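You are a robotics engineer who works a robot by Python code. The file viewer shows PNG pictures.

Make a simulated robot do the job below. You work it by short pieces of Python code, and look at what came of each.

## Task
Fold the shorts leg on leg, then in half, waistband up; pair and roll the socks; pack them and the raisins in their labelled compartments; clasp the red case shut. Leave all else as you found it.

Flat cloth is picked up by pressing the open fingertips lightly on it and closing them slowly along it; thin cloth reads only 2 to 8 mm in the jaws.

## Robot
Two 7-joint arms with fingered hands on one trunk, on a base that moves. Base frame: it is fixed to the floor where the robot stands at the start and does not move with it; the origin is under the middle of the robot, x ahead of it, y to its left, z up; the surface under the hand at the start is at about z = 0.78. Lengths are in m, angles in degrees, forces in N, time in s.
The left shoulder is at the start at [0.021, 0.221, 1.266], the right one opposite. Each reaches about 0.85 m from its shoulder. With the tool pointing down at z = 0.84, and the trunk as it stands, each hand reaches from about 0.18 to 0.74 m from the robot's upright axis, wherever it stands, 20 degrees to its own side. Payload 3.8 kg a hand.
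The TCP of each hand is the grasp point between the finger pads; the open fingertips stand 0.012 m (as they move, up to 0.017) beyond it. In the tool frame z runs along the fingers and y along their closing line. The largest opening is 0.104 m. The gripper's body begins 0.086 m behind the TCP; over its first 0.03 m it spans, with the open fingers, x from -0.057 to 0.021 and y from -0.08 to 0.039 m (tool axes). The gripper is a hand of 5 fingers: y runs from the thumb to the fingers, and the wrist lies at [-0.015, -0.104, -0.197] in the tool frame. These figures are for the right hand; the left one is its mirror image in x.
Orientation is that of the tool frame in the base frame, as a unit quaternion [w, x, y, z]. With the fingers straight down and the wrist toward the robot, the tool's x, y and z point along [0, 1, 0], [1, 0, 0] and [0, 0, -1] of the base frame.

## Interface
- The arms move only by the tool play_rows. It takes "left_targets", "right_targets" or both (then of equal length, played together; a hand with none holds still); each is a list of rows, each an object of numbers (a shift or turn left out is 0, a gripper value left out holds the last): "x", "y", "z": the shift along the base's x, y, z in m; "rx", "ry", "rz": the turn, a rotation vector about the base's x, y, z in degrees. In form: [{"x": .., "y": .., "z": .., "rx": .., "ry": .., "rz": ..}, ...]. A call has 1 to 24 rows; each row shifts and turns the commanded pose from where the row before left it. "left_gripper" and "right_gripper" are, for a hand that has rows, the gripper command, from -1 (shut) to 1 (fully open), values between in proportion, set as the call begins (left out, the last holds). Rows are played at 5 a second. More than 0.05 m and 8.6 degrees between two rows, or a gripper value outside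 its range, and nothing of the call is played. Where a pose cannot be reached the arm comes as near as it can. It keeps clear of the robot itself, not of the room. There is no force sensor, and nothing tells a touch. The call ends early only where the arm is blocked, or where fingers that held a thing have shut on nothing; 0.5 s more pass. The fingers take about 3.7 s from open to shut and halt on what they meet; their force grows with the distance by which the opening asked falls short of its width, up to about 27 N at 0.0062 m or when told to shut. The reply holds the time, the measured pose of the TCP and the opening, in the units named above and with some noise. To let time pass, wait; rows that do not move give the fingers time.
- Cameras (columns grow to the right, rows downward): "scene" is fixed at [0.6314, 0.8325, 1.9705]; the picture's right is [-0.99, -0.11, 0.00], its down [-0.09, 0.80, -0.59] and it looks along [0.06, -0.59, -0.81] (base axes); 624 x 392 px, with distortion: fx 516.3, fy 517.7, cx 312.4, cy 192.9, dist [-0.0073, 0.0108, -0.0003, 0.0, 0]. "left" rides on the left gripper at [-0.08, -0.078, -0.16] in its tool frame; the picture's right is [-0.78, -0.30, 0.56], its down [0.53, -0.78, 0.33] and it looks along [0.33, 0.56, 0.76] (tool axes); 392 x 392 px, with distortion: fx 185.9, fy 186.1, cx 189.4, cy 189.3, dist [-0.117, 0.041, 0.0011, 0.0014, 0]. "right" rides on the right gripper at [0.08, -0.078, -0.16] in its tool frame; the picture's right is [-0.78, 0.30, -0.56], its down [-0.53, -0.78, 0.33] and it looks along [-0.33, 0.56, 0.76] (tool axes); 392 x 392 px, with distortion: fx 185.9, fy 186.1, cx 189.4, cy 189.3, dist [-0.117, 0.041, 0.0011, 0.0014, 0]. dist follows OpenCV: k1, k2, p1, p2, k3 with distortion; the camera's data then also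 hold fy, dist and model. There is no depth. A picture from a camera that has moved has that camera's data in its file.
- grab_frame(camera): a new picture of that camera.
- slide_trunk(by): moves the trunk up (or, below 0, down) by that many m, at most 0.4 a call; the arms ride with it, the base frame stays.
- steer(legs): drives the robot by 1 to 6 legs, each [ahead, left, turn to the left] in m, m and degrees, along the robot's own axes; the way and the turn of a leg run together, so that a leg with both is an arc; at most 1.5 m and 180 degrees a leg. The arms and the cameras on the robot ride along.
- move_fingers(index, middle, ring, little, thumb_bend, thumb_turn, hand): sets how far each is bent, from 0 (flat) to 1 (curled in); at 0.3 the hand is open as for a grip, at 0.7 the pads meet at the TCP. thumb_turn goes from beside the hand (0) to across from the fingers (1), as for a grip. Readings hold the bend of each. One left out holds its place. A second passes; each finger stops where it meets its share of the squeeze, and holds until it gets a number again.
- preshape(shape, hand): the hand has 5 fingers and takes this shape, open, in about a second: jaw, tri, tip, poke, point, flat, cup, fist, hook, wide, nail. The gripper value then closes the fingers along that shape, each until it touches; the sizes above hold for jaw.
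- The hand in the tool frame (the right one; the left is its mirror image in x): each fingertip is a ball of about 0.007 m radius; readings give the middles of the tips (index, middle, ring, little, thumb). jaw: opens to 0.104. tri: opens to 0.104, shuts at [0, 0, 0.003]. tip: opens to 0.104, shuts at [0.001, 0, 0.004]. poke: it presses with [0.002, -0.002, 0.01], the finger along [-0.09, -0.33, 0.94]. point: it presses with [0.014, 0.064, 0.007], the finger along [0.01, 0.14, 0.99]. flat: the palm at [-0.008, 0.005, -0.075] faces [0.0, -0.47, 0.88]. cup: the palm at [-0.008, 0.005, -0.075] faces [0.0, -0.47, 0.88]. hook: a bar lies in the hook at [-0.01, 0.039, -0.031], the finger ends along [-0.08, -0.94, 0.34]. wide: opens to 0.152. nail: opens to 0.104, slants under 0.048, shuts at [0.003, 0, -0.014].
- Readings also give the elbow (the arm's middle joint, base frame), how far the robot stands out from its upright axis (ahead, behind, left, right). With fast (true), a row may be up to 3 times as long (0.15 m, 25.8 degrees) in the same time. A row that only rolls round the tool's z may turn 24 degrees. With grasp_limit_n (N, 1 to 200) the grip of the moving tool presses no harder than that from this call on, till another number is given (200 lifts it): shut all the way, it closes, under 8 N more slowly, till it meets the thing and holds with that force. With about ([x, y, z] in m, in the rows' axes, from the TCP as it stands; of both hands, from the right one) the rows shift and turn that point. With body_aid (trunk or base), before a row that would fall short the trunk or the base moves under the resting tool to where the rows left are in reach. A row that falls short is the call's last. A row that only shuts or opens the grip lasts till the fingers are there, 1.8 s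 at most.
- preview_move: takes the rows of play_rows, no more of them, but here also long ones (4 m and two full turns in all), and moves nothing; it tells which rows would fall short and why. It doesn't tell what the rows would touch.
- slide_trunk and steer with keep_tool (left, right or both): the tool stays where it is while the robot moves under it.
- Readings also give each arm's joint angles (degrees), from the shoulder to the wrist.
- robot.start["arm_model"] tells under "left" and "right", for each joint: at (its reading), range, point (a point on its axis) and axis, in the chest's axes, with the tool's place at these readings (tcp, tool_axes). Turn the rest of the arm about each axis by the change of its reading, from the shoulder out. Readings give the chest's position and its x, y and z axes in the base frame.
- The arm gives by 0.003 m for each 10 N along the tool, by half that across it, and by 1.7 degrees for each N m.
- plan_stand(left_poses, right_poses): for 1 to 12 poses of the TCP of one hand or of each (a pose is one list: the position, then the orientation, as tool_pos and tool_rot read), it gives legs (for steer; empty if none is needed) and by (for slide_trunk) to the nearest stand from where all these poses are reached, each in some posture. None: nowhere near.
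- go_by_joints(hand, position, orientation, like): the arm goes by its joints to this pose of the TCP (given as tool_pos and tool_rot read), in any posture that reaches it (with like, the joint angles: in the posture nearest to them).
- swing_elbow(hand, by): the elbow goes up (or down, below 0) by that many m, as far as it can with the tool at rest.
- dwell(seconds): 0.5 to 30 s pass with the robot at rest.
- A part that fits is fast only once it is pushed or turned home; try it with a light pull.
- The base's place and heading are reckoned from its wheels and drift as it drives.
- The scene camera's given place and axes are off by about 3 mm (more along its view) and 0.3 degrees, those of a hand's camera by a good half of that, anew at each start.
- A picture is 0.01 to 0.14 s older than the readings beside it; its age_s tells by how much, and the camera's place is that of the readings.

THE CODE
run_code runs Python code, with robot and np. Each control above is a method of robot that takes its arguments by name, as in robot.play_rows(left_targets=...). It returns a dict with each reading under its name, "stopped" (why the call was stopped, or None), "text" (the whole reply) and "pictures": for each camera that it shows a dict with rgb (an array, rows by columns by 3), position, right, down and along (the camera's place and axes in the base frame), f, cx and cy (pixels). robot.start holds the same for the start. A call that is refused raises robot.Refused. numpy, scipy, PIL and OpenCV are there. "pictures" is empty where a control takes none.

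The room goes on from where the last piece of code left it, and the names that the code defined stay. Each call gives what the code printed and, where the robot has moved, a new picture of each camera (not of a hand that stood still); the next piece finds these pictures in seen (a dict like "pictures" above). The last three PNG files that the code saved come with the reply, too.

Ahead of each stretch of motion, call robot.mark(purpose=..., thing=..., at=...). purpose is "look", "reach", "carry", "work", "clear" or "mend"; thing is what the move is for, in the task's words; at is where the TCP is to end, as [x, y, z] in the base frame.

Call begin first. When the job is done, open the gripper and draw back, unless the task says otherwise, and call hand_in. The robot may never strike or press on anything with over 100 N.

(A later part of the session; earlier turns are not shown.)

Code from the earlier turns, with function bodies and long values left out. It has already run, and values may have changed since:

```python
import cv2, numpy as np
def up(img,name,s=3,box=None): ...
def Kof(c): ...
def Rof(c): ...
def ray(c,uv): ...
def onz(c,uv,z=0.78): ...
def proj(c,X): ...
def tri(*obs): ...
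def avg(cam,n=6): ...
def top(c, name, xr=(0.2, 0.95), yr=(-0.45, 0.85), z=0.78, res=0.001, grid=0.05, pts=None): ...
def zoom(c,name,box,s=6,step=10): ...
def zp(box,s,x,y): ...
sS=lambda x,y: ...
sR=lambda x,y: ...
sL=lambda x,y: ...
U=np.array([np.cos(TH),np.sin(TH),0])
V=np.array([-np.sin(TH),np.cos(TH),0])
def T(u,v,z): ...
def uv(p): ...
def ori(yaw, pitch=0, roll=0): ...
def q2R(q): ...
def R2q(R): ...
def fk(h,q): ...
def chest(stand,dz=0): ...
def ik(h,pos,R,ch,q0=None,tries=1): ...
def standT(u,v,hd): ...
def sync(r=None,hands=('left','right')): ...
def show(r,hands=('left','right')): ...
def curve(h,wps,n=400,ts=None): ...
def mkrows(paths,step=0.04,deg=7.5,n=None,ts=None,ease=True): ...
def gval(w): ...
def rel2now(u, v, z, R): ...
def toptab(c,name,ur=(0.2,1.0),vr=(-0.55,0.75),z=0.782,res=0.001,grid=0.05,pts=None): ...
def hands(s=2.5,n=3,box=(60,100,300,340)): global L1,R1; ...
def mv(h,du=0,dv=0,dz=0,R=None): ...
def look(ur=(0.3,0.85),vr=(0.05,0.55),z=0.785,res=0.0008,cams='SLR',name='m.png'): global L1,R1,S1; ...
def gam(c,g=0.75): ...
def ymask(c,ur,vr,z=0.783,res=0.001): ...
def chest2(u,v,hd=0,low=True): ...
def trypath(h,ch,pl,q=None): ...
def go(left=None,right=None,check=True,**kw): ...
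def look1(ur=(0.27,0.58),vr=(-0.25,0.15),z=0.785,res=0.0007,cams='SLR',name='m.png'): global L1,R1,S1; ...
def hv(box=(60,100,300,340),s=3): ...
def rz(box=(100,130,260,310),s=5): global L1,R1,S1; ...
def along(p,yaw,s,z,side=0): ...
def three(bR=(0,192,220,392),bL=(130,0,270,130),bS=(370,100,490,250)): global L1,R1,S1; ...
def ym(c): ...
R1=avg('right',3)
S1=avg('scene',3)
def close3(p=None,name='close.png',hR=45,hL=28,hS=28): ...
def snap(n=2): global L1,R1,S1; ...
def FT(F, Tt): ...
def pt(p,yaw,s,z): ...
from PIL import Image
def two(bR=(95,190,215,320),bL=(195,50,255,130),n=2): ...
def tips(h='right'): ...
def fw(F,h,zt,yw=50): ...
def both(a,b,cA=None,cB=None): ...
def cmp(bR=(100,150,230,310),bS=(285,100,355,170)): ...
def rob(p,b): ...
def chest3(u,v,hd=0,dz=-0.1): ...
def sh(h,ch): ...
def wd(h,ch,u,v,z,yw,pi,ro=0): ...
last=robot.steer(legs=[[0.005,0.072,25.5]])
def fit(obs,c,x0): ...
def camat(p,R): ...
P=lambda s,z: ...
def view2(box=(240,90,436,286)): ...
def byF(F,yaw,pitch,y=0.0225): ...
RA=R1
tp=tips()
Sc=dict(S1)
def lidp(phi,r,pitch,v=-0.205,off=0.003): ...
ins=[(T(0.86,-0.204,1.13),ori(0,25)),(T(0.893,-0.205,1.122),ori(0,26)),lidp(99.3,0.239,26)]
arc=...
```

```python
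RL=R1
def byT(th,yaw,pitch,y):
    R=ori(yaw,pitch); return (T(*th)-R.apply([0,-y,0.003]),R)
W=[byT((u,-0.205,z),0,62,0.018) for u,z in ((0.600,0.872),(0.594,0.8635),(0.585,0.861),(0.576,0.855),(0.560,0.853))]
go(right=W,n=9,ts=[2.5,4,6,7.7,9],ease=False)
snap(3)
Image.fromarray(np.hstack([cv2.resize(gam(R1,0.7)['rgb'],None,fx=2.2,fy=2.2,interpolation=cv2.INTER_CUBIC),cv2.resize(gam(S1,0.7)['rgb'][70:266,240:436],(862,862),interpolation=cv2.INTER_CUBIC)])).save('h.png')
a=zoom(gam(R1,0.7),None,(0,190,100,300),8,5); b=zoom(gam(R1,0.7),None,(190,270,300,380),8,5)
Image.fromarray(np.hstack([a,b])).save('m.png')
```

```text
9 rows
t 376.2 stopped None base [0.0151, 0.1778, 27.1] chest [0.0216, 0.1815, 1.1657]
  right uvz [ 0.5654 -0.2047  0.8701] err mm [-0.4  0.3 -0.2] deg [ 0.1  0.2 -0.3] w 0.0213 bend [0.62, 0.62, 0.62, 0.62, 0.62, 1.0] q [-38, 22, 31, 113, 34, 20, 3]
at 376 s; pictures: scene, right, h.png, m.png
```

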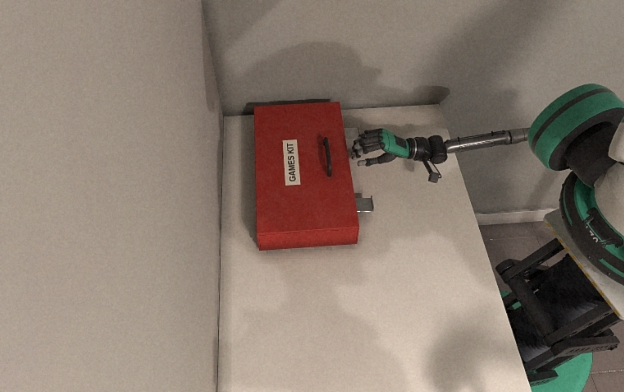

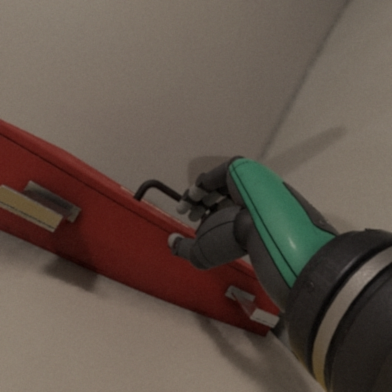

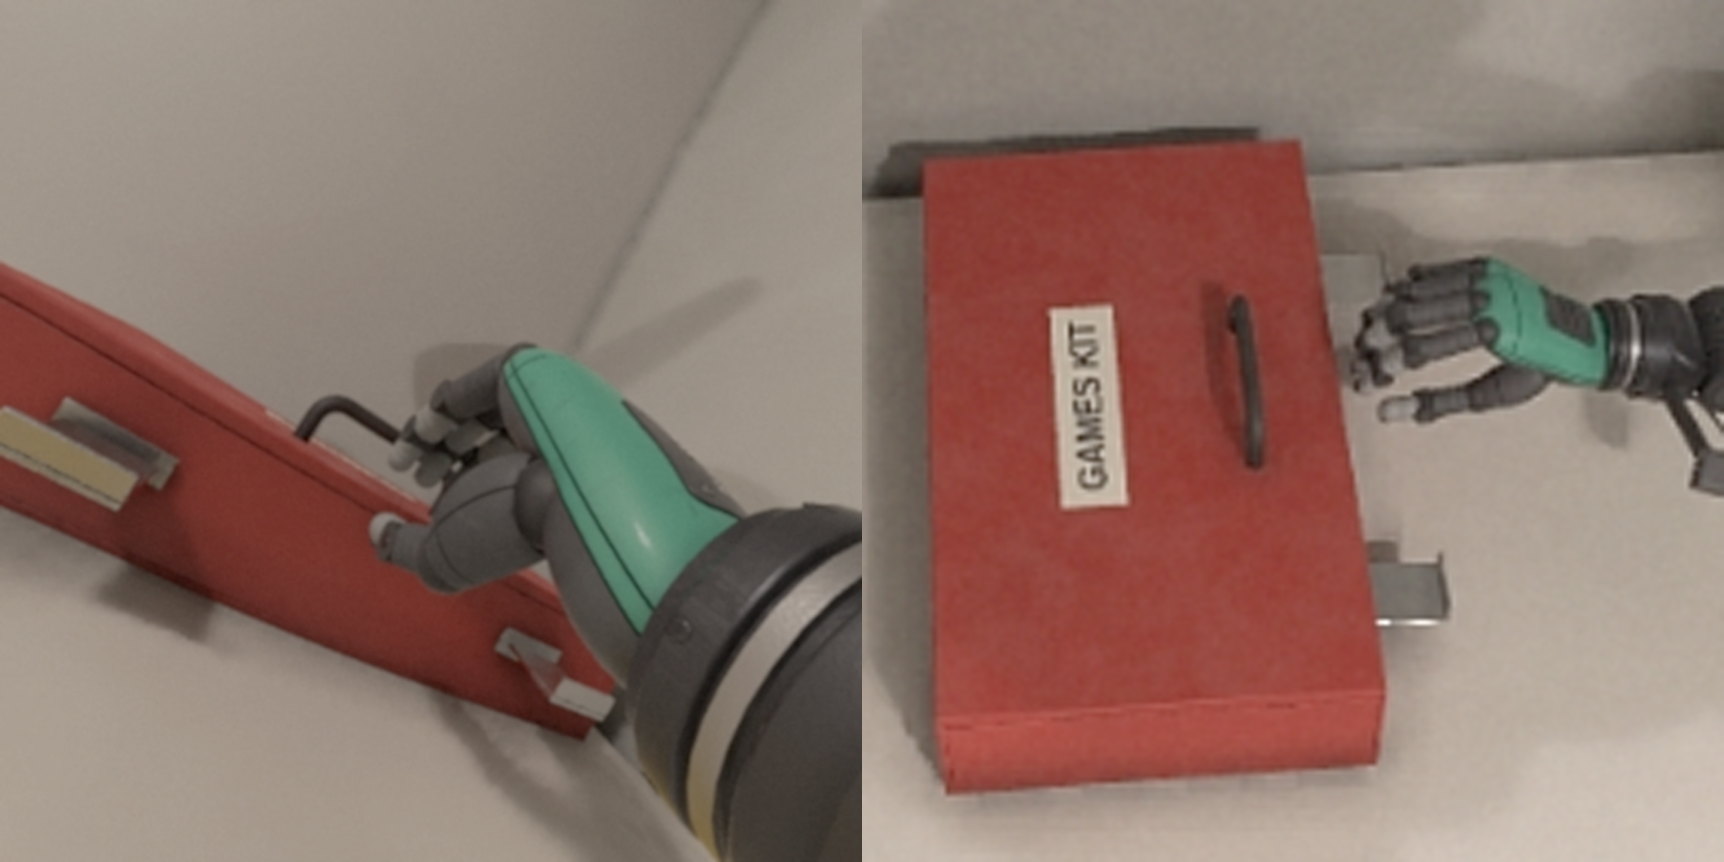

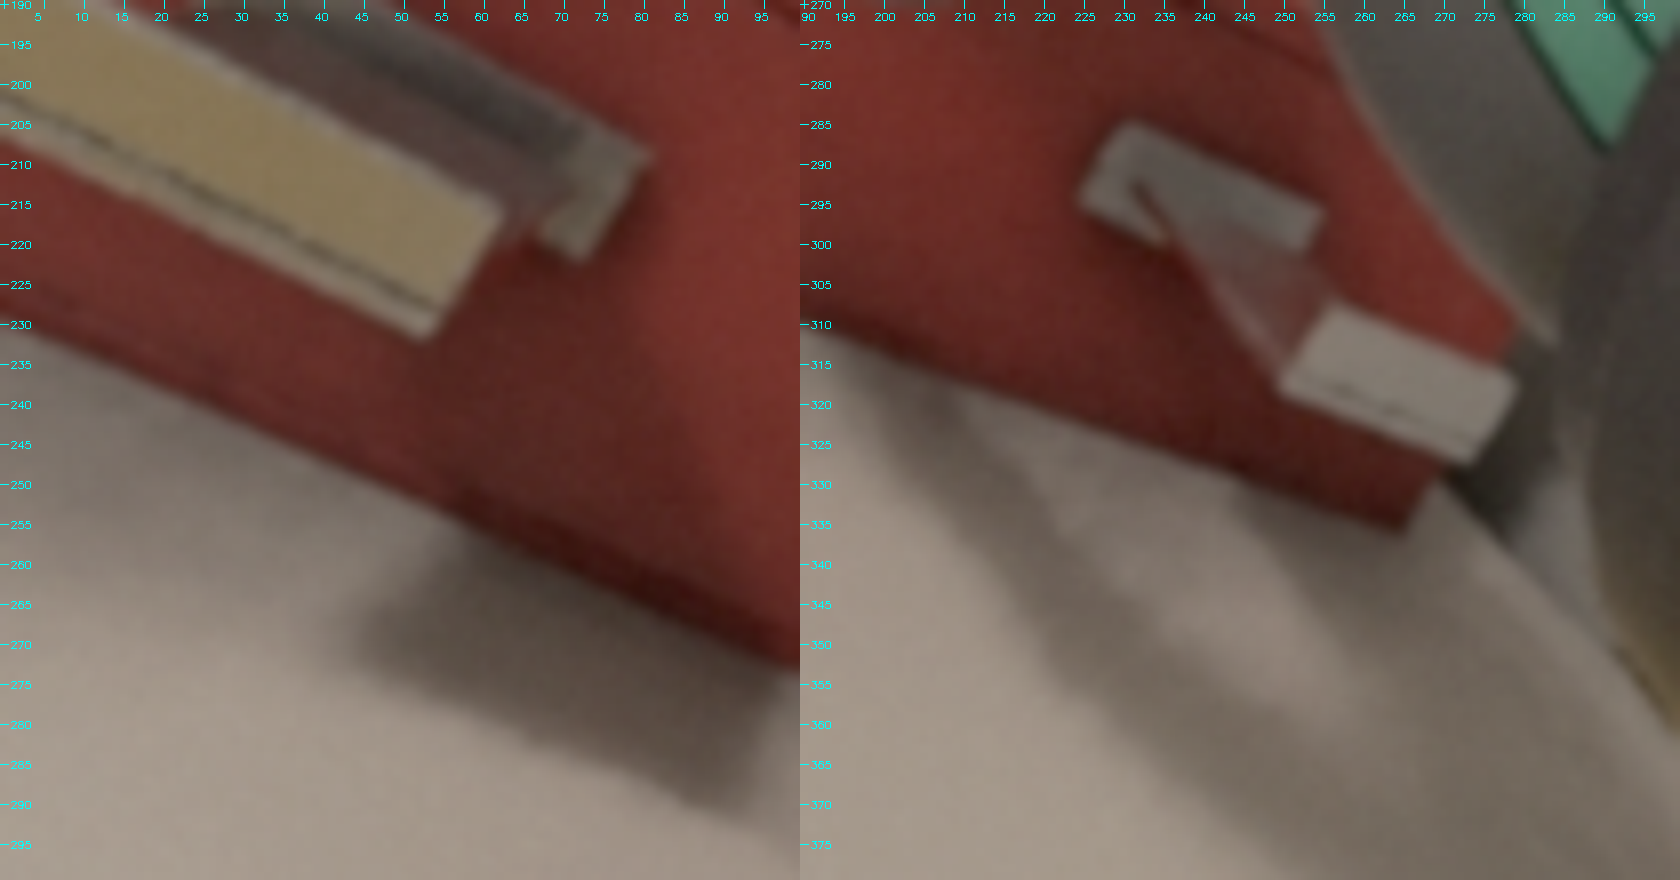

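```python
import inspect
snap(4)
Image.fromarray(cv2.resize(gam(R1,0.7)['rgb'],None,fx=3,fy=3,interpolation=cv2.INTER_CUBIC)).save('a.png')
Image.fromarray(cv2.resize(gam(S1,0.7)['rgb'],None,fx=2,fy=2,interpolation=cv2.INTER_CUBIC)).save('b.png')
def onu(c,px,u):
    d=ray(c,px); p=np.array(c['position'])
    t=(u-p@U)/(d@U)
    return uv(p+d*t[:,None])
print(uv(R1['position']))
print('L lip',onu(R1,[(62,215),(52.5,232)],0.535), 'L bracket',onu(R1,[(81,209),(72,222)],0.587))
print('R lip',onu(R1,[(257,307),(279,317),(273,327),(249,318)],0.535),'R bracket',onu(R1,[(231,292),(231,284.5),(255,296),(224,295)],0.587))
show(last)
print(last['text'])
```

```text
[ 0.3877 -0.1239  0.8775]
L lip [[ 0.535  -0.1056  0.831 ]
 [ 0.535  -0.1064  0.8173]] L bracket [[ 0.587  -0.1108  0.8283]
 [ 0.587  -0.1103  0.813 ]]
R lip [[ 0.535  -0.3198  0.8311]
 [ 0.535  -0.3634  0.8304]
 [ 0.535  -0.3622  0.8166]
 [ 0.535  -0.3171  0.8165]] R bracket [[ 0.587  -0.3276  0.8197]
 [ 0.587  -0.3207  0.829 ]
 [ 0.587  -0.3733  0.8285]
 [ 0.587  -0.3192  0.8121]]
t 376.2 stopped None base [0.0151, 0.1778, 27.1] chest [0.0216, 0.1815, 1.1657]
  left uvz [0.3702 0.5241 0.9104] err mm [ 0.  -0.8  0.3] deg [0. 0. 0.] w 0.0425 bend [0.54, 0.54, 0.54, 0.54, 0.54, 1.0] q [74, 88, -76, 122, 106, -51, -36]
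  right uvz [ 0.5654 -0.2047  0.8701] err mm [-0.4  0.3 -0.2] deg [ 0.1  0.2 -0.3] w 0.0213 bend [0.62, 0.62, 0.62, 0.62, 0.62, 1.0] q [-38, 22, 31, 113, 34, 20, 3]
time_s: 376.2
left_tool_pos: [0.2634, 0.5851, 0.9104]
left_tool_rot: [0.002, 0.889, 0.457, 0.001]
left_width: 0.0425
left_shape: jaw
left_bend: [0.54, 0.54, 0.54, 0.54, 0.54, 1.0]
left_fingertips: [[-0.0064, 0.0286, 0.0039], [0.0116, 0.0278, 0.004], [0.0268, 0.0297, 0.0001], [0.0423, 0.0302, -0.0127], [-0.0009, -0.0286, 0.0028]]
left_joint angles: [74.4, 87.9, -76.3, 122.4, 105.6, -50.8, -36.5]
left_elbow: [-0.1389, 0.674, 1.152]
right_tool_pos: [0.5941, -0.093, 0.8701]
right_tool_rot: [0.327, 0.548, 0.66, 0.396]
right_width: 0.0213
right_shape: jaw
right_bend: [0.62, 0.62, 0.62, 0.62, 0.62, 1.0]
right_fingertips: [[0.0055, 0.0185, 0.0035], [-0.0109, 0.0181, 0.003], [-0.027, 0.0178, -0.0002], [-0.0436, 0.0206, -0.012], [0.0, -0.0195, 0.0035]]
right_joint angles: [-37.9, 22.0, 30.7, 112.7, 33.6, 19.5, 3.4]
right_elbow: [0.0609, -0.1851, 0.9559]
right joints allow a turn about the tool's z of: [30.0, -230.0]
trunk travel left (down, up): [-0.239, 0.218]
robot x, y, heading: [0.0151, 0.1778, 27.1]
stands out: [0.47, 0.37, 0.58, 0.56]
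chest position: [0.0216, 0.1815, 1.1657]
chest axes: [[0.8848, 0.4487, -0.1259], [-0.4523, 0.8919, 0.0], [0.1123, 0.057, 0.992]]
at 376 s; pictures: a.png, b.png
```

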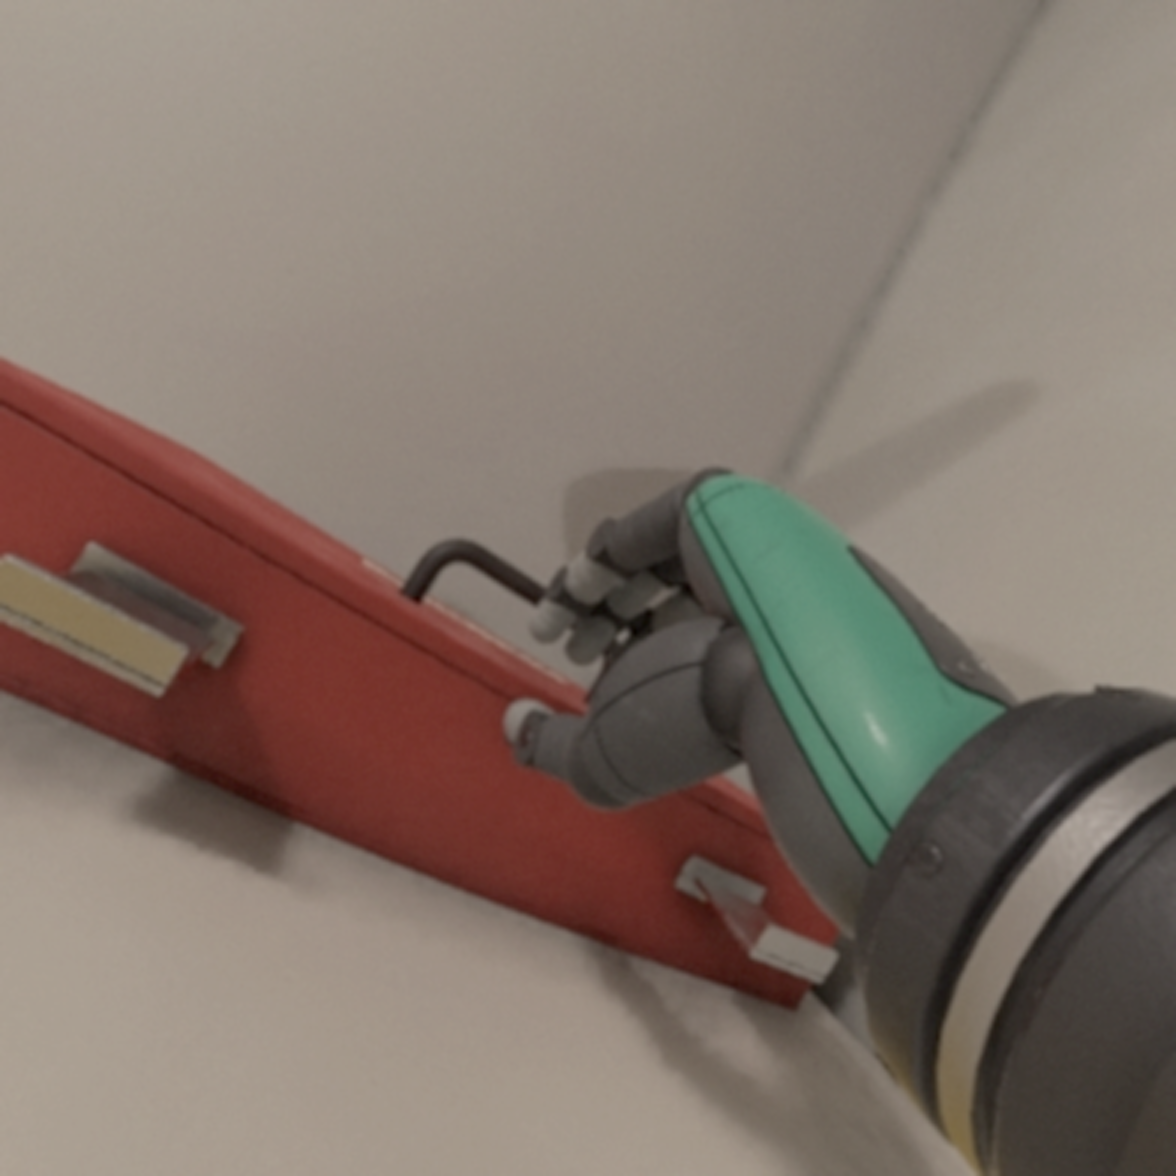

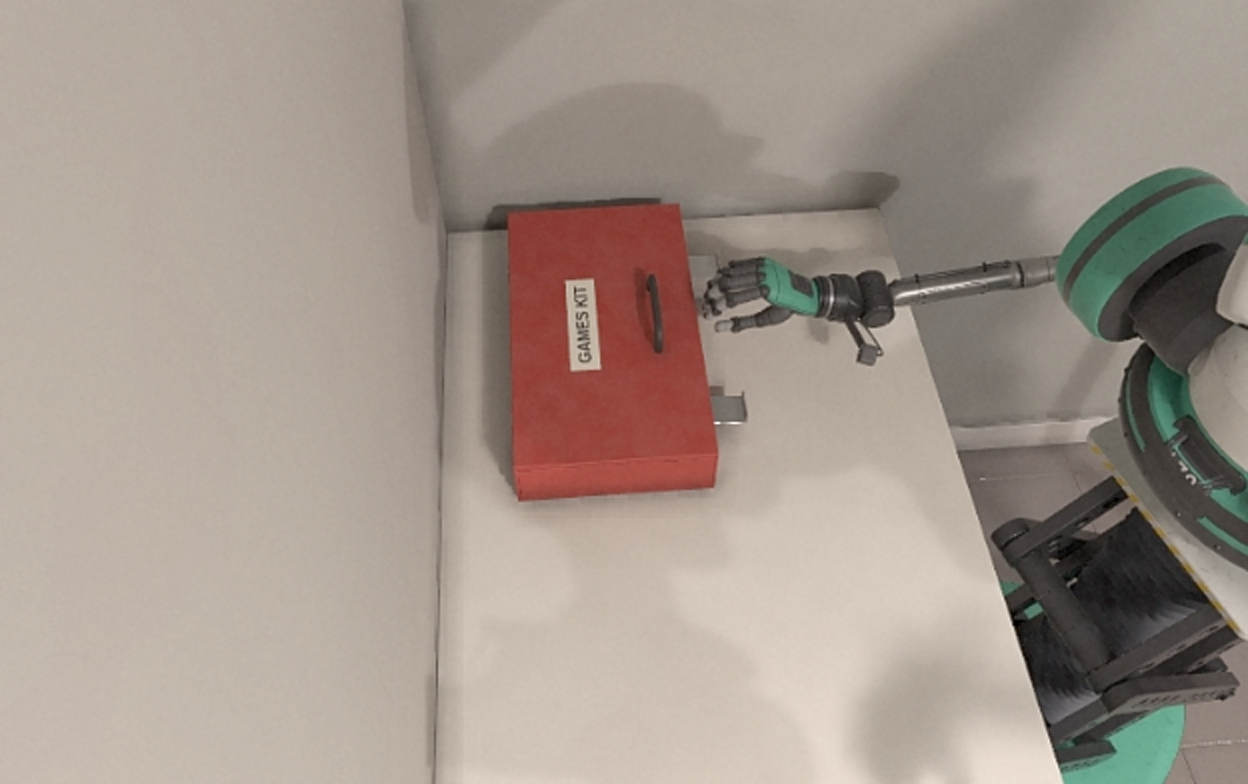

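```python
zoom(gam(S1,0.8),'a.png',(320,110,400,250),8,10)
Image.fromarray(cv2.resize(gam(RL,0.7)['rgb'],None,fx=3,fy=3,interpolation=cv2.INTER_CUBIC)).save('b.png')
print(uv(RL['position']))
a=zoom(gam(R1,0.7),None,(0,165,100,265),6,10); b=zoom(gam(R1,0.7),None,(200,260,300,360),6,10)
Image.fromarray(np.hstack([a,b])).save('c.png')
```

```text
[ 0.4377 -0.1245  0.9241]
at 376 s; pictures: a.png, b.png, c.png
```

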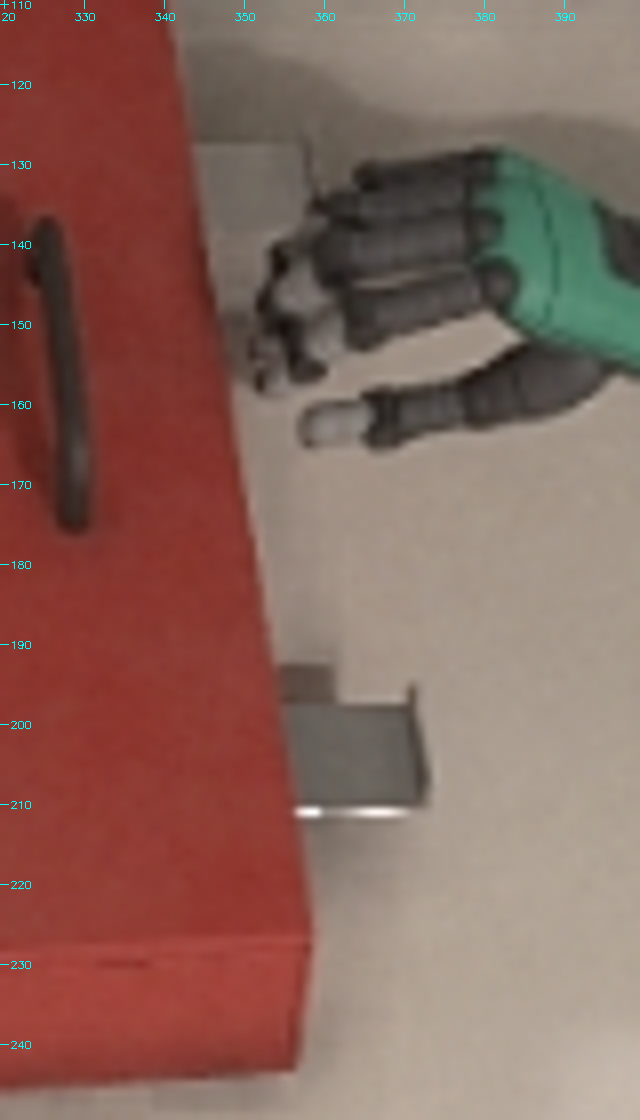

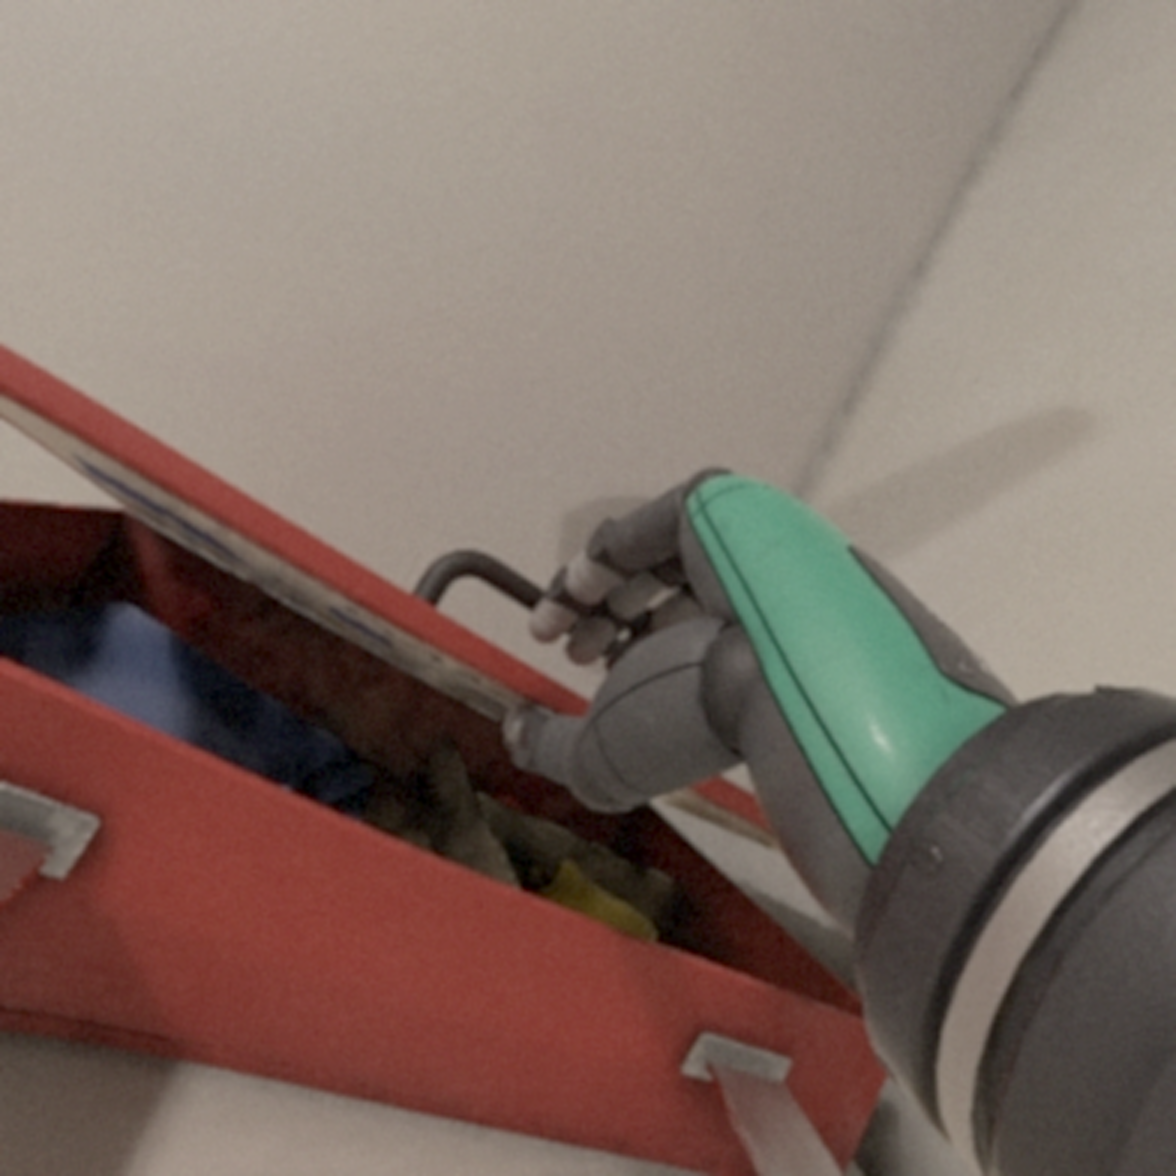

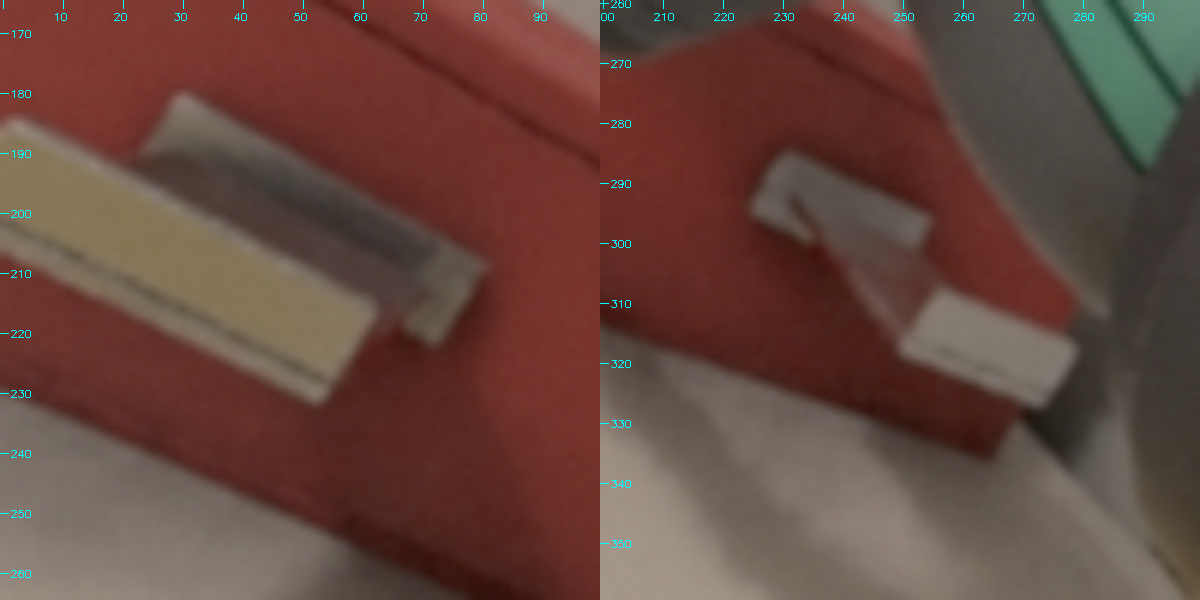

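```python
S2=dict(S1); S2['position']=np.array(S1['position'])-T(0.011,0,0.003)
for nm,o in [('L tip right bottom',[(S2,(371,197.5)),(R1,(52.5,232))]),('L lip right top',[(S2,(371.3,195)),(R1,(62,215))]),
             ('R tip right bottom',[(S2,(357.3,127.3)),(R1,(273,327))]),('R lip right top',[(S2,(357.6,125)),(R1,(279,317))]),
             ('L bracket top right',[(RL,(33,272)),(R1,(81,209))]),('L bracket bottom right',[(RL,(21,293)),(R1,(72,222))]),
             ('R bracket top right',[(RL,(263.5,353)),(R1,(255,296))]),('R bracket top left',[(RL,(234,344)),(R1,(231,284.5))]),('R bracket bot left',[(RL,(227,358)),(R1,(224,295))])]:
    X,e=tri(*o); print(nm,uv(X),e)
print('lid corners',uv(onz(S2,[(358.5,226.5),(340,102),(254,106.5),(257,232)],0.855)))
print('table line',onu(R1,[(0,230),(100,276),(200,315),(265,336)],0.589))
print('lid gap line',onu(R1,[(0,134),(55,166),(100,192),(165,228),(240,270)],0.589))
print('lid top line',onu(R1,[(0,126),(100,183),(165,221)],0.589))
print('thumb proj',proj(R1,tips()), uv(tips()))
```

```text
L tip right bottom [ 0.5367 -0.107   0.8172] [0.001, 0.001]
L lip right top [ 0.5374 -0.1059  0.8307] [0.0008, 0.0008]
R tip right bottom [ 0.539  -0.3706  0.8155] [0.0013, 0.0013]
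R lip right top [ 0.5384 -0.3687  0.8292] [0.0002, 0.0002]
L bracket top right [ 0.5906 -0.1102  0.8274] [0.0004, 0.0004]
L bracket bottom right [ 0.5876 -0.1107  0.8128] [0.0005, 0.0005]
R bracket top right [ 0.5837 -0.3692  0.8293] [0.0, 0.0]
R bracket top left [ 0.5839 -0.3172  0.8296] [0.0003, 0.0003]
R bracket bot left [ 0.5822 -0.3152  0.8139] [0.0006, 0.0006]
lid corners [[ 5.900e-01  5.200e-03  8.550e-01]
 [ 5.841e-01 -4.441e-01  8.550e-01]
 [ 8.464e-01 -4.474e-01  8.550e-01]
 [ 8.477e-01 -7.000e-04  8.550e-01]]
table line [[ 0.589  -0.0622  0.777 ]
 [ 0.589  -0.1625  0.7748]
 [ 0.589  -0.3028  0.7745]
 [ 0.589  -0.4423  0.7763]]
lid gap line [[ 0.589  -0.0194  0.851 ]
 [ 0.589  -0.0694  0.8511]
 [ 0.589  -0.1171  0.8517]
 [ 0.589  -0.1966  0.853 ]
 [ 0.589  -0.3238  0.8518]]
lid top line [[ 0.589  -0.0159  0.8569]
 [ 0.589  -0.1123  0.8594]
 [ 0.589  -0.1922  0.8598]]
thumb proj [[184.94073848 206.95641289]
 [196.5572821  214.47324466]
 [208.92380765 220.92056346]
 [226.94583676 223.53658088]
 [177.55582584 241.22891927]] [[ 0.5773 -0.1993  0.8848]
 [ 0.5766 -0.2156  0.8846]
 [ 0.5735 -0.2317  0.8858]
 [ 0.5643 -0.2483  0.8938]
 [ 0.5593 -0.2046  0.8513]]
at 376 s; pictures: none, as the robot has not moved
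```

```python
def arc(hu,hz,v,phis,r=0.035,d=0.0095):
    return [(hu-r*np.cos(np.radians(f))-d*np.sin(np.radians(f)),v,hz+r*np.sin(np.radians(f))-d*np.cos(np.radians(f))) for f in phis]
print(np.round(arc(0.586,0.820,-0.085,[0,15,30,45,60,75,90]),4))
Y=0.049
P=lambda th,yaw=0,pitch=60: byT(th,yaw,pitch,Y)
wayL=[P((0.522,-0.165,0.828)),P((0.510,-0.115,0.808)),P((0.520,-0.085,0.799))]
flipL=[P((0.546,-0.085,0.798))]+[P(p) for p in arc(0.586,0.820,-0.085,[15,45,75,90])]
wayR=[P((0.53,-0.13,0.845)),P((0.505,-0.27,0.815),-6),P((0.520,-0.347,0.799),-8)]
flipR=[P((0.545,-0.347,0.798),-8)]+[P(p,-8) for p in arc(0.583,0.820,-0.347,[15,45,75,90])]
go(right=wayL+flipL+wayR+flipR,prev=True)
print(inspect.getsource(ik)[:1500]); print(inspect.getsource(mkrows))
ch=chest3(0.049,0.172,16)
pl=[tuple(uv(p))+(yw,60,0) for (p,R),yw in zip([wayL[0],wayL[-1],flipL[0],flipL[-1],wayR[1],wayR[-1],flipR[-1]],[0,0,0,0,-6,-8,-8])]
trypath('right',ch,pl,np.array(last['right_joint angles']))
```

```text
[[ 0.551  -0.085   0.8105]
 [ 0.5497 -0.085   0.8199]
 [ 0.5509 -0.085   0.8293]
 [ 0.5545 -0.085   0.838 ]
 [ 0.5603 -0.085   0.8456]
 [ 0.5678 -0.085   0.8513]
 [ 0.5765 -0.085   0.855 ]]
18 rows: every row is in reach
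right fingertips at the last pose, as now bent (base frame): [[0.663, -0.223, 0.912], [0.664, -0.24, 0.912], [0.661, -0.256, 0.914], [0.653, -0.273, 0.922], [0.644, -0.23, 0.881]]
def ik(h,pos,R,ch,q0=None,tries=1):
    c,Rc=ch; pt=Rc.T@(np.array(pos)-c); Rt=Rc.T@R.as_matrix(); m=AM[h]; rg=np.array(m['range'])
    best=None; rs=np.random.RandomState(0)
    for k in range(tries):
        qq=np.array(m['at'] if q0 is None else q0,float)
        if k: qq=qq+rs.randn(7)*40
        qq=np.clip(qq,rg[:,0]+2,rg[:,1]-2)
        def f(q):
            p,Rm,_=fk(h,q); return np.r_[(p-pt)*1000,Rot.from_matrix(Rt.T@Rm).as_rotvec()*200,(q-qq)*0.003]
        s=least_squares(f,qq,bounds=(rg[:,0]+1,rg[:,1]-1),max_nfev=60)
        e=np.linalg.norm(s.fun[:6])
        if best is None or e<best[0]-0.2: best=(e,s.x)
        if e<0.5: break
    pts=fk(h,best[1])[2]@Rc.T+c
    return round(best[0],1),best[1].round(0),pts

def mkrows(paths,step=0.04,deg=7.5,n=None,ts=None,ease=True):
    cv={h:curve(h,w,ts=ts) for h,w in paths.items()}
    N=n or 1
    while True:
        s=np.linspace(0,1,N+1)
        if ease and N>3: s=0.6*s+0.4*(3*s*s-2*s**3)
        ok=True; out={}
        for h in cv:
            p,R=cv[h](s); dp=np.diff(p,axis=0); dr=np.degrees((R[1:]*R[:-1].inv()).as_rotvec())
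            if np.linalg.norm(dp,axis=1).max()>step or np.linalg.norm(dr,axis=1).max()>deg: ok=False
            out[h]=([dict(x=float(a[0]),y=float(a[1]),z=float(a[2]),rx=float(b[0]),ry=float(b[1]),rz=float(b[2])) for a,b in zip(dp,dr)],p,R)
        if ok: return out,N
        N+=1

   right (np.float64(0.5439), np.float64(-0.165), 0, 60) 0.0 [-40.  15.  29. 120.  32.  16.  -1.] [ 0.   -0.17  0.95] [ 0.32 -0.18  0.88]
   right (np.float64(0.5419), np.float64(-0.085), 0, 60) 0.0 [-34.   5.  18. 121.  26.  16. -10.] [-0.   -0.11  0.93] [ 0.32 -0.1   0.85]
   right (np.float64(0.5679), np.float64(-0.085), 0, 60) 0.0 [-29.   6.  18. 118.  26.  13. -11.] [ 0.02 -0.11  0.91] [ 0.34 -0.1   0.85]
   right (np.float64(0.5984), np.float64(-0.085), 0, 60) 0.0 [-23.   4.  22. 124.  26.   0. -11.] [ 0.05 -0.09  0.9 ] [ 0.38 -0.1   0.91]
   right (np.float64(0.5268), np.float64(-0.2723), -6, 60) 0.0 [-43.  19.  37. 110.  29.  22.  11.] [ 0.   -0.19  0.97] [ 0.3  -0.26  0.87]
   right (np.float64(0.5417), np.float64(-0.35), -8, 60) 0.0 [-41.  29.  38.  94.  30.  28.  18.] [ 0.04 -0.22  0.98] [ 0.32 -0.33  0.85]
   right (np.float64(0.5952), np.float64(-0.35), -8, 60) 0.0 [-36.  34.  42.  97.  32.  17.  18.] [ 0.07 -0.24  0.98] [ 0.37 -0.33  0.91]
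at 376 s; pictures: scene
```

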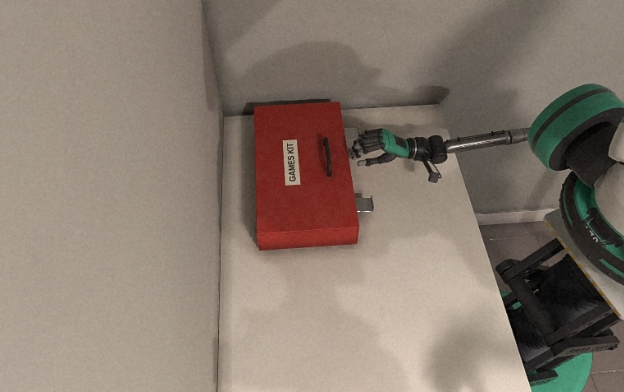

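```python
robot.mark(purpose='reach',thing='left clasp of the red case',at=[float(x) for x in wayL[-1][0]])
go(right=wayL,rw=0.084,n=11)
print(uv(tips()))
snap(2)
Image.fromarray(cv2.resize(gam(R1,0.7)['rgb'],None,fx=3,fy=3,interpolation=cv2.INTER_CUBIC)).save('a.png')
zoom(gam(S1,0.8),'b.png',(330,150,470,260),7,10)
```

```text
11 rows
t 378.8 stopped None base [0.0151, 0.1778, 27.1] chest [0.0218, 0.1817, 1.1657]
  right uvz [ 0.5418 -0.0842  0.8429] err mm [-0.1  0.8 -0. ] deg [-0.  -0.1 -0.1] w 0.0855 bend [0.38, 0.38, 0.38, 0.38, 0.37, 0.98] q [-34, 4, 18, 121, 25, 15, -10]
[[ 0.5694 -0.0793  0.883 ]
 [ 0.5695 -0.0957  0.8838]
 [ 0.5671 -0.1121  0.8864]
 [ 0.5532 -0.1261  0.8941]
 [ 0.5197 -0.0836  0.7984]]
at 379 s; pictures: scene, right, a.png, b.png
```

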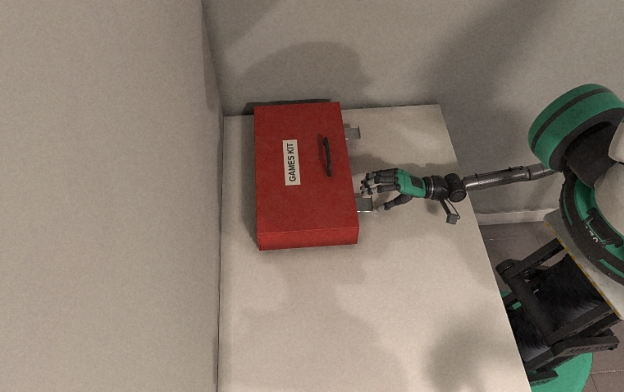

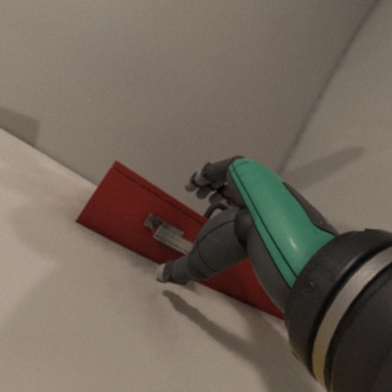

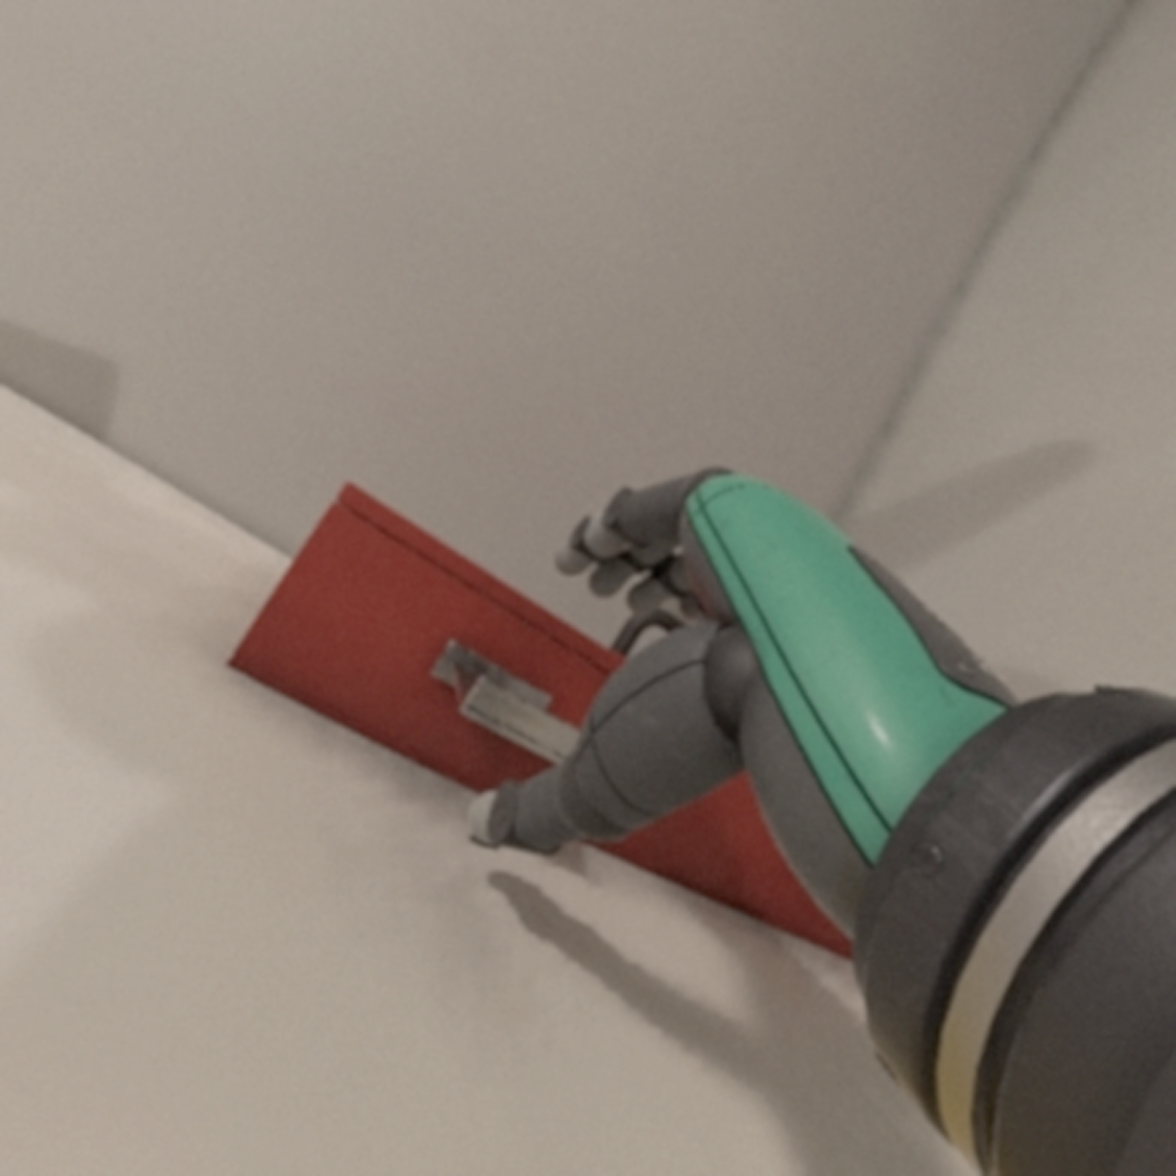

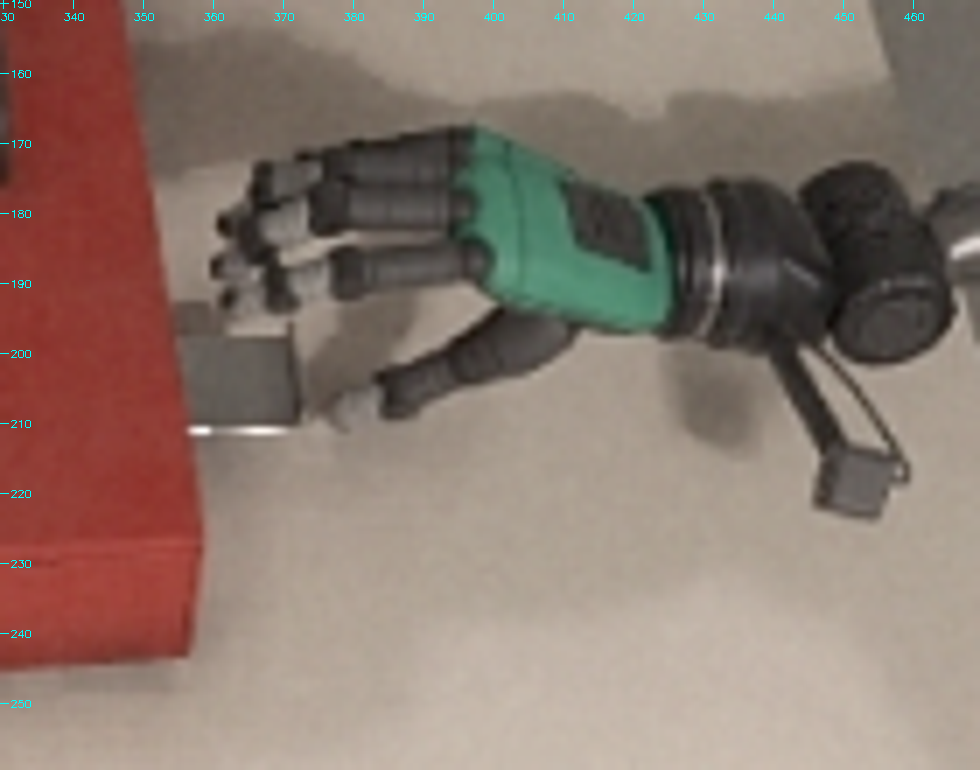

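```python
S2=dict(S1); S2['position']=np.array(S1['position'])-T(0.011,0,0.003)
print(proj(S2,tips()).round(1), proj(R1,tips()).round(1))
X,e=tri((S2,(379.5,208)),(R1,(162.5,272.5))); print('thumb',uv(X),e)
X,e=tri((S2,(373,210.5)),(R1,(153.3,237))); print('tip left bottom',uv(X),e)
print(onu(R1,[(153.3,237),(160.5,225),(188,254)],0.537),onu(R1,[(150,213),(143.5,224),(184,232)],0.587))
print(onu(R1,[(116,161),(113,166.5),(76.5,220.5),(205,217),(203,222)],0.590))
print('table under thumb: ',uv(tips()[4])[2]-0.007-0.779)
```

```text
[[362.6 192.6]
 [361.7 187.4]
 [361.8 181.7]
 [366.5 175.4]
 [377.9 208.3]] [[193.1 186.3]
 [203.8 193. ]
 [215.6 198.5]
 [232.7 200.9]
 [166.8 271. ]]
thumb [ 0.516  -0.0812  0.7982] [0.0026, 0.0026]
tip left bottom [ 0.5385 -0.063   0.8169] [0.002, 0.002]
[[ 0.537  -0.0608  0.8162]
 [ 0.537  -0.0604  0.8296]
 [ 0.537  -0.1029  0.8175]] [[ 0.587  -0.0573  0.8284]
 [ 0.587  -0.0579  0.8131]
 [ 0.587  -0.1092  0.8294]]
[[ 0.59    0.0087  0.8587]
 [ 0.59    0.008   0.8516]
 [ 0.59    0.0089  0.7786]
 [ 0.59   -0.1254  0.8607]
 [ 0.59   -0.1269  0.8536]]
table under thumb:  0.012399999999999967
at 379 s; pictures: none, as the robot has not moved
```

```python
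pts=arc(0.586,0.820,-0.083,[10,30,50,70,90],r=0.034,d=0.0098)
flipL=[P((0.541,-0.083,0.7975)),P((0.550,-0.083,0.804))]+[P(p,0,pi) for p,pi in zip(pts,[60,59,57,55,54])]
robot.mark(purpose='work',thing='left clasp of the red case',at=[float(x) for x in flipL[-1][0]])
go(right=flipL,n=14)
print(uv(tips()))
RP=R1
snap(2)
Image.fromarray(cv2.resize(gam(R1,0.7)['rgb'],None,fx=3,fy=3,interpolation=cv2.INTER_CUBIC)).save('a.png')
zoom(gam(S1,0.8),'b.png',(300,150,440,260),7,10)
```

```text
14 rows
t 382.1 stopped None base [0.0151, 0.1778, 27.1] chest [0.0218, 0.1816, 1.1657]
  right uvz [ 0.6027 -0.0829  0.8959] err mm [0.1 0.1 0.5] deg [0.  0.1 0. ] w 0.0828 bend [0.38, 0.38, 0.38, 0.38, 0.39, 0.98] q [-20, 2, 24, 127, 24, -11, -11]
[[ 0.6344 -0.078   0.9328]
 [ 0.6346 -0.0944  0.9336]
 [ 0.6325 -0.1108  0.9363]
 [ 0.6195 -0.1248  0.9455]
 [ 0.5765 -0.0828  0.8548]]
at 382 s; pictures: scene, right, a.png, b.png
```

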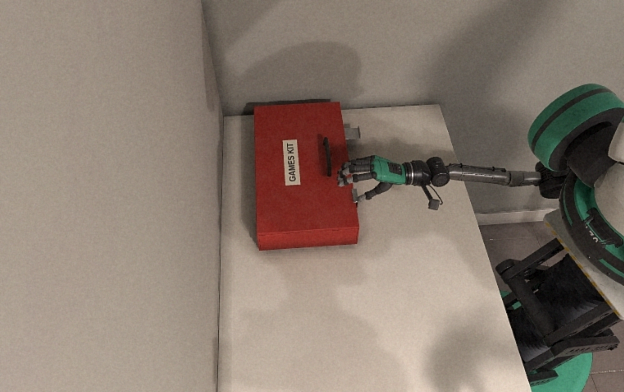

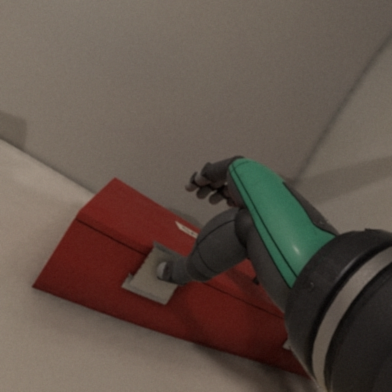

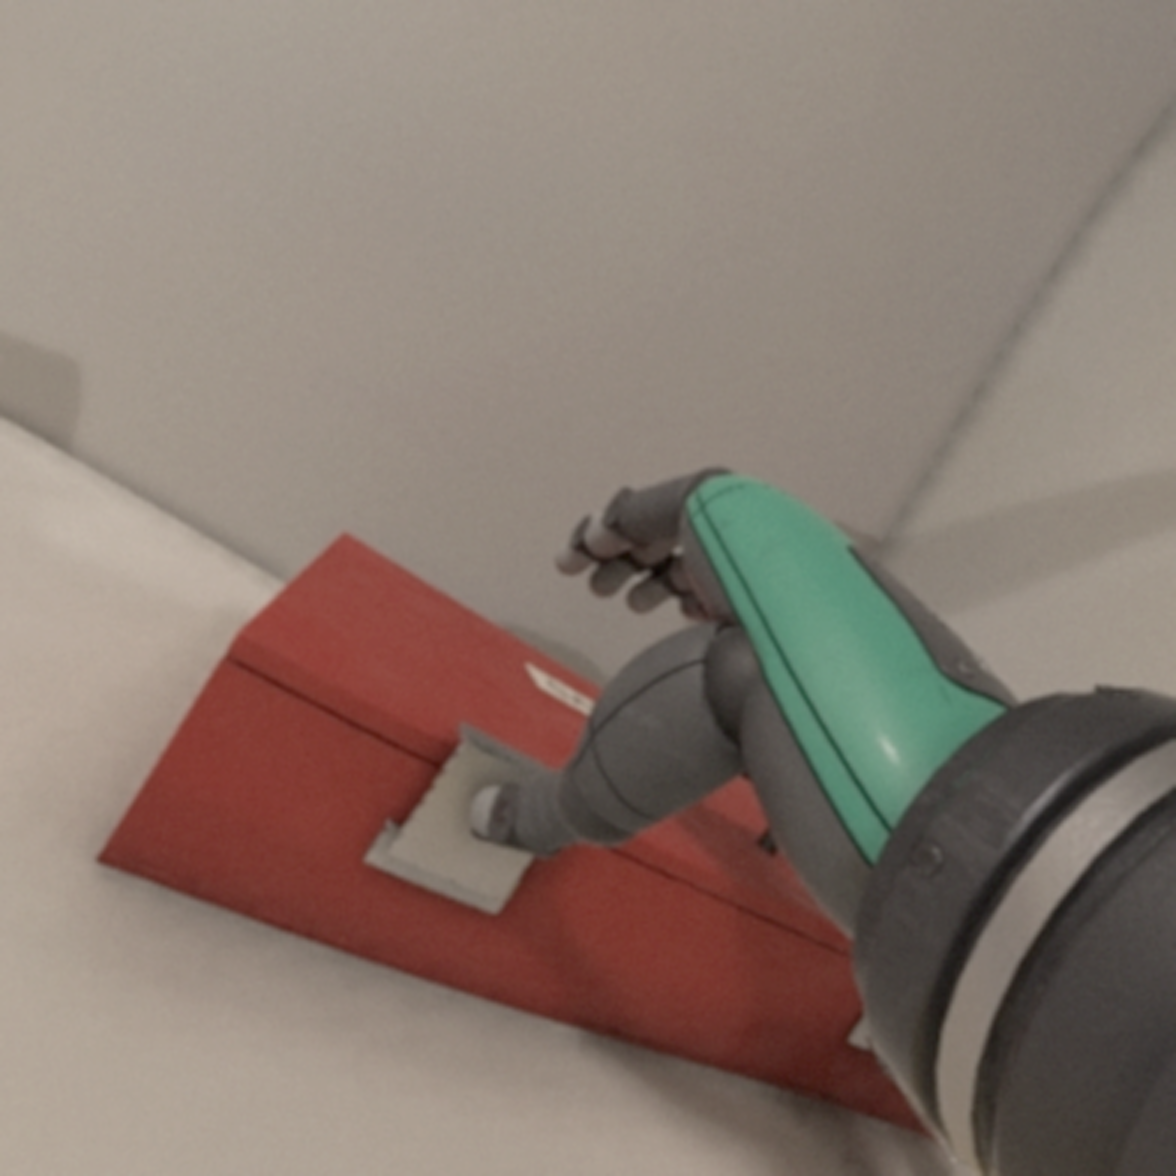

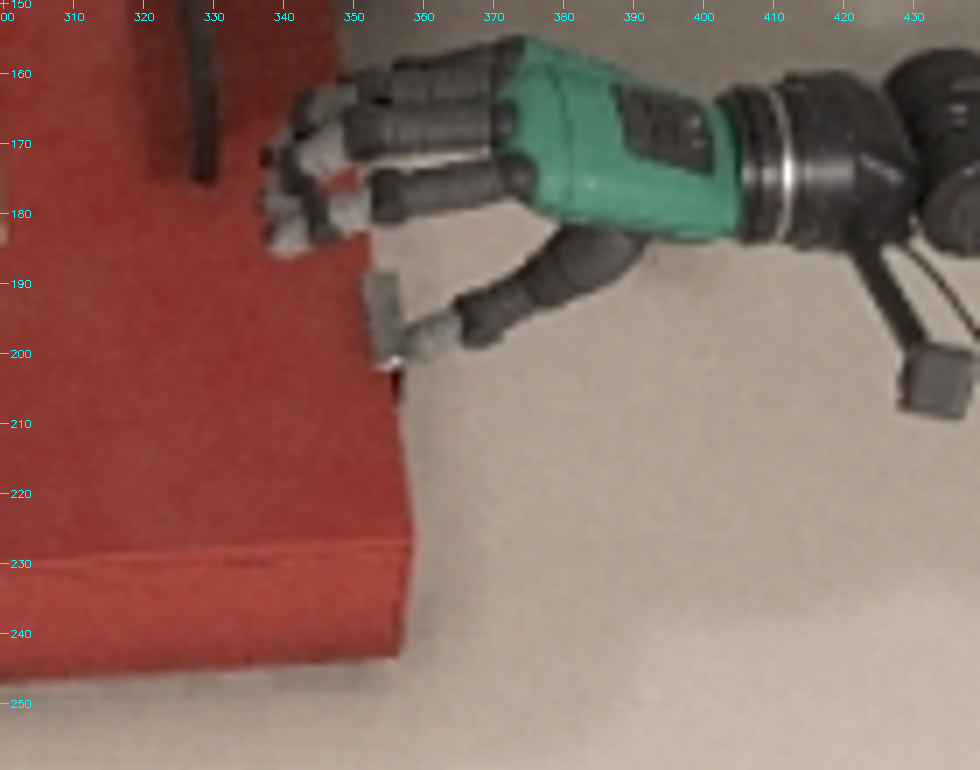

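```python
snap(6)
zoom(gam(R1,0.6),'a.png',(110,225,200,315),11,5)
zoom(gam(S1,0.8),'b.png',(340,180,380,220),22,2)
def onv(c,px,v):
    d=ray(c,px); p=np.array(c['position'])
    t=(v-p@V)/(d@V)
    return uv(p+d*t[:,None])
print(uv(R1['position']))
print(onv(R1,[(32.5,286.5),(76,219),(79,212)],0.0087))
```

```text
[ 0.427  -0.0032  0.9273]
[[0.5882 0.0087 0.7809]
 [0.5994 0.0087 0.8483]
 [0.5859 0.0087 0.8609]]
at 382 s; pictures: a.png, b.png
```

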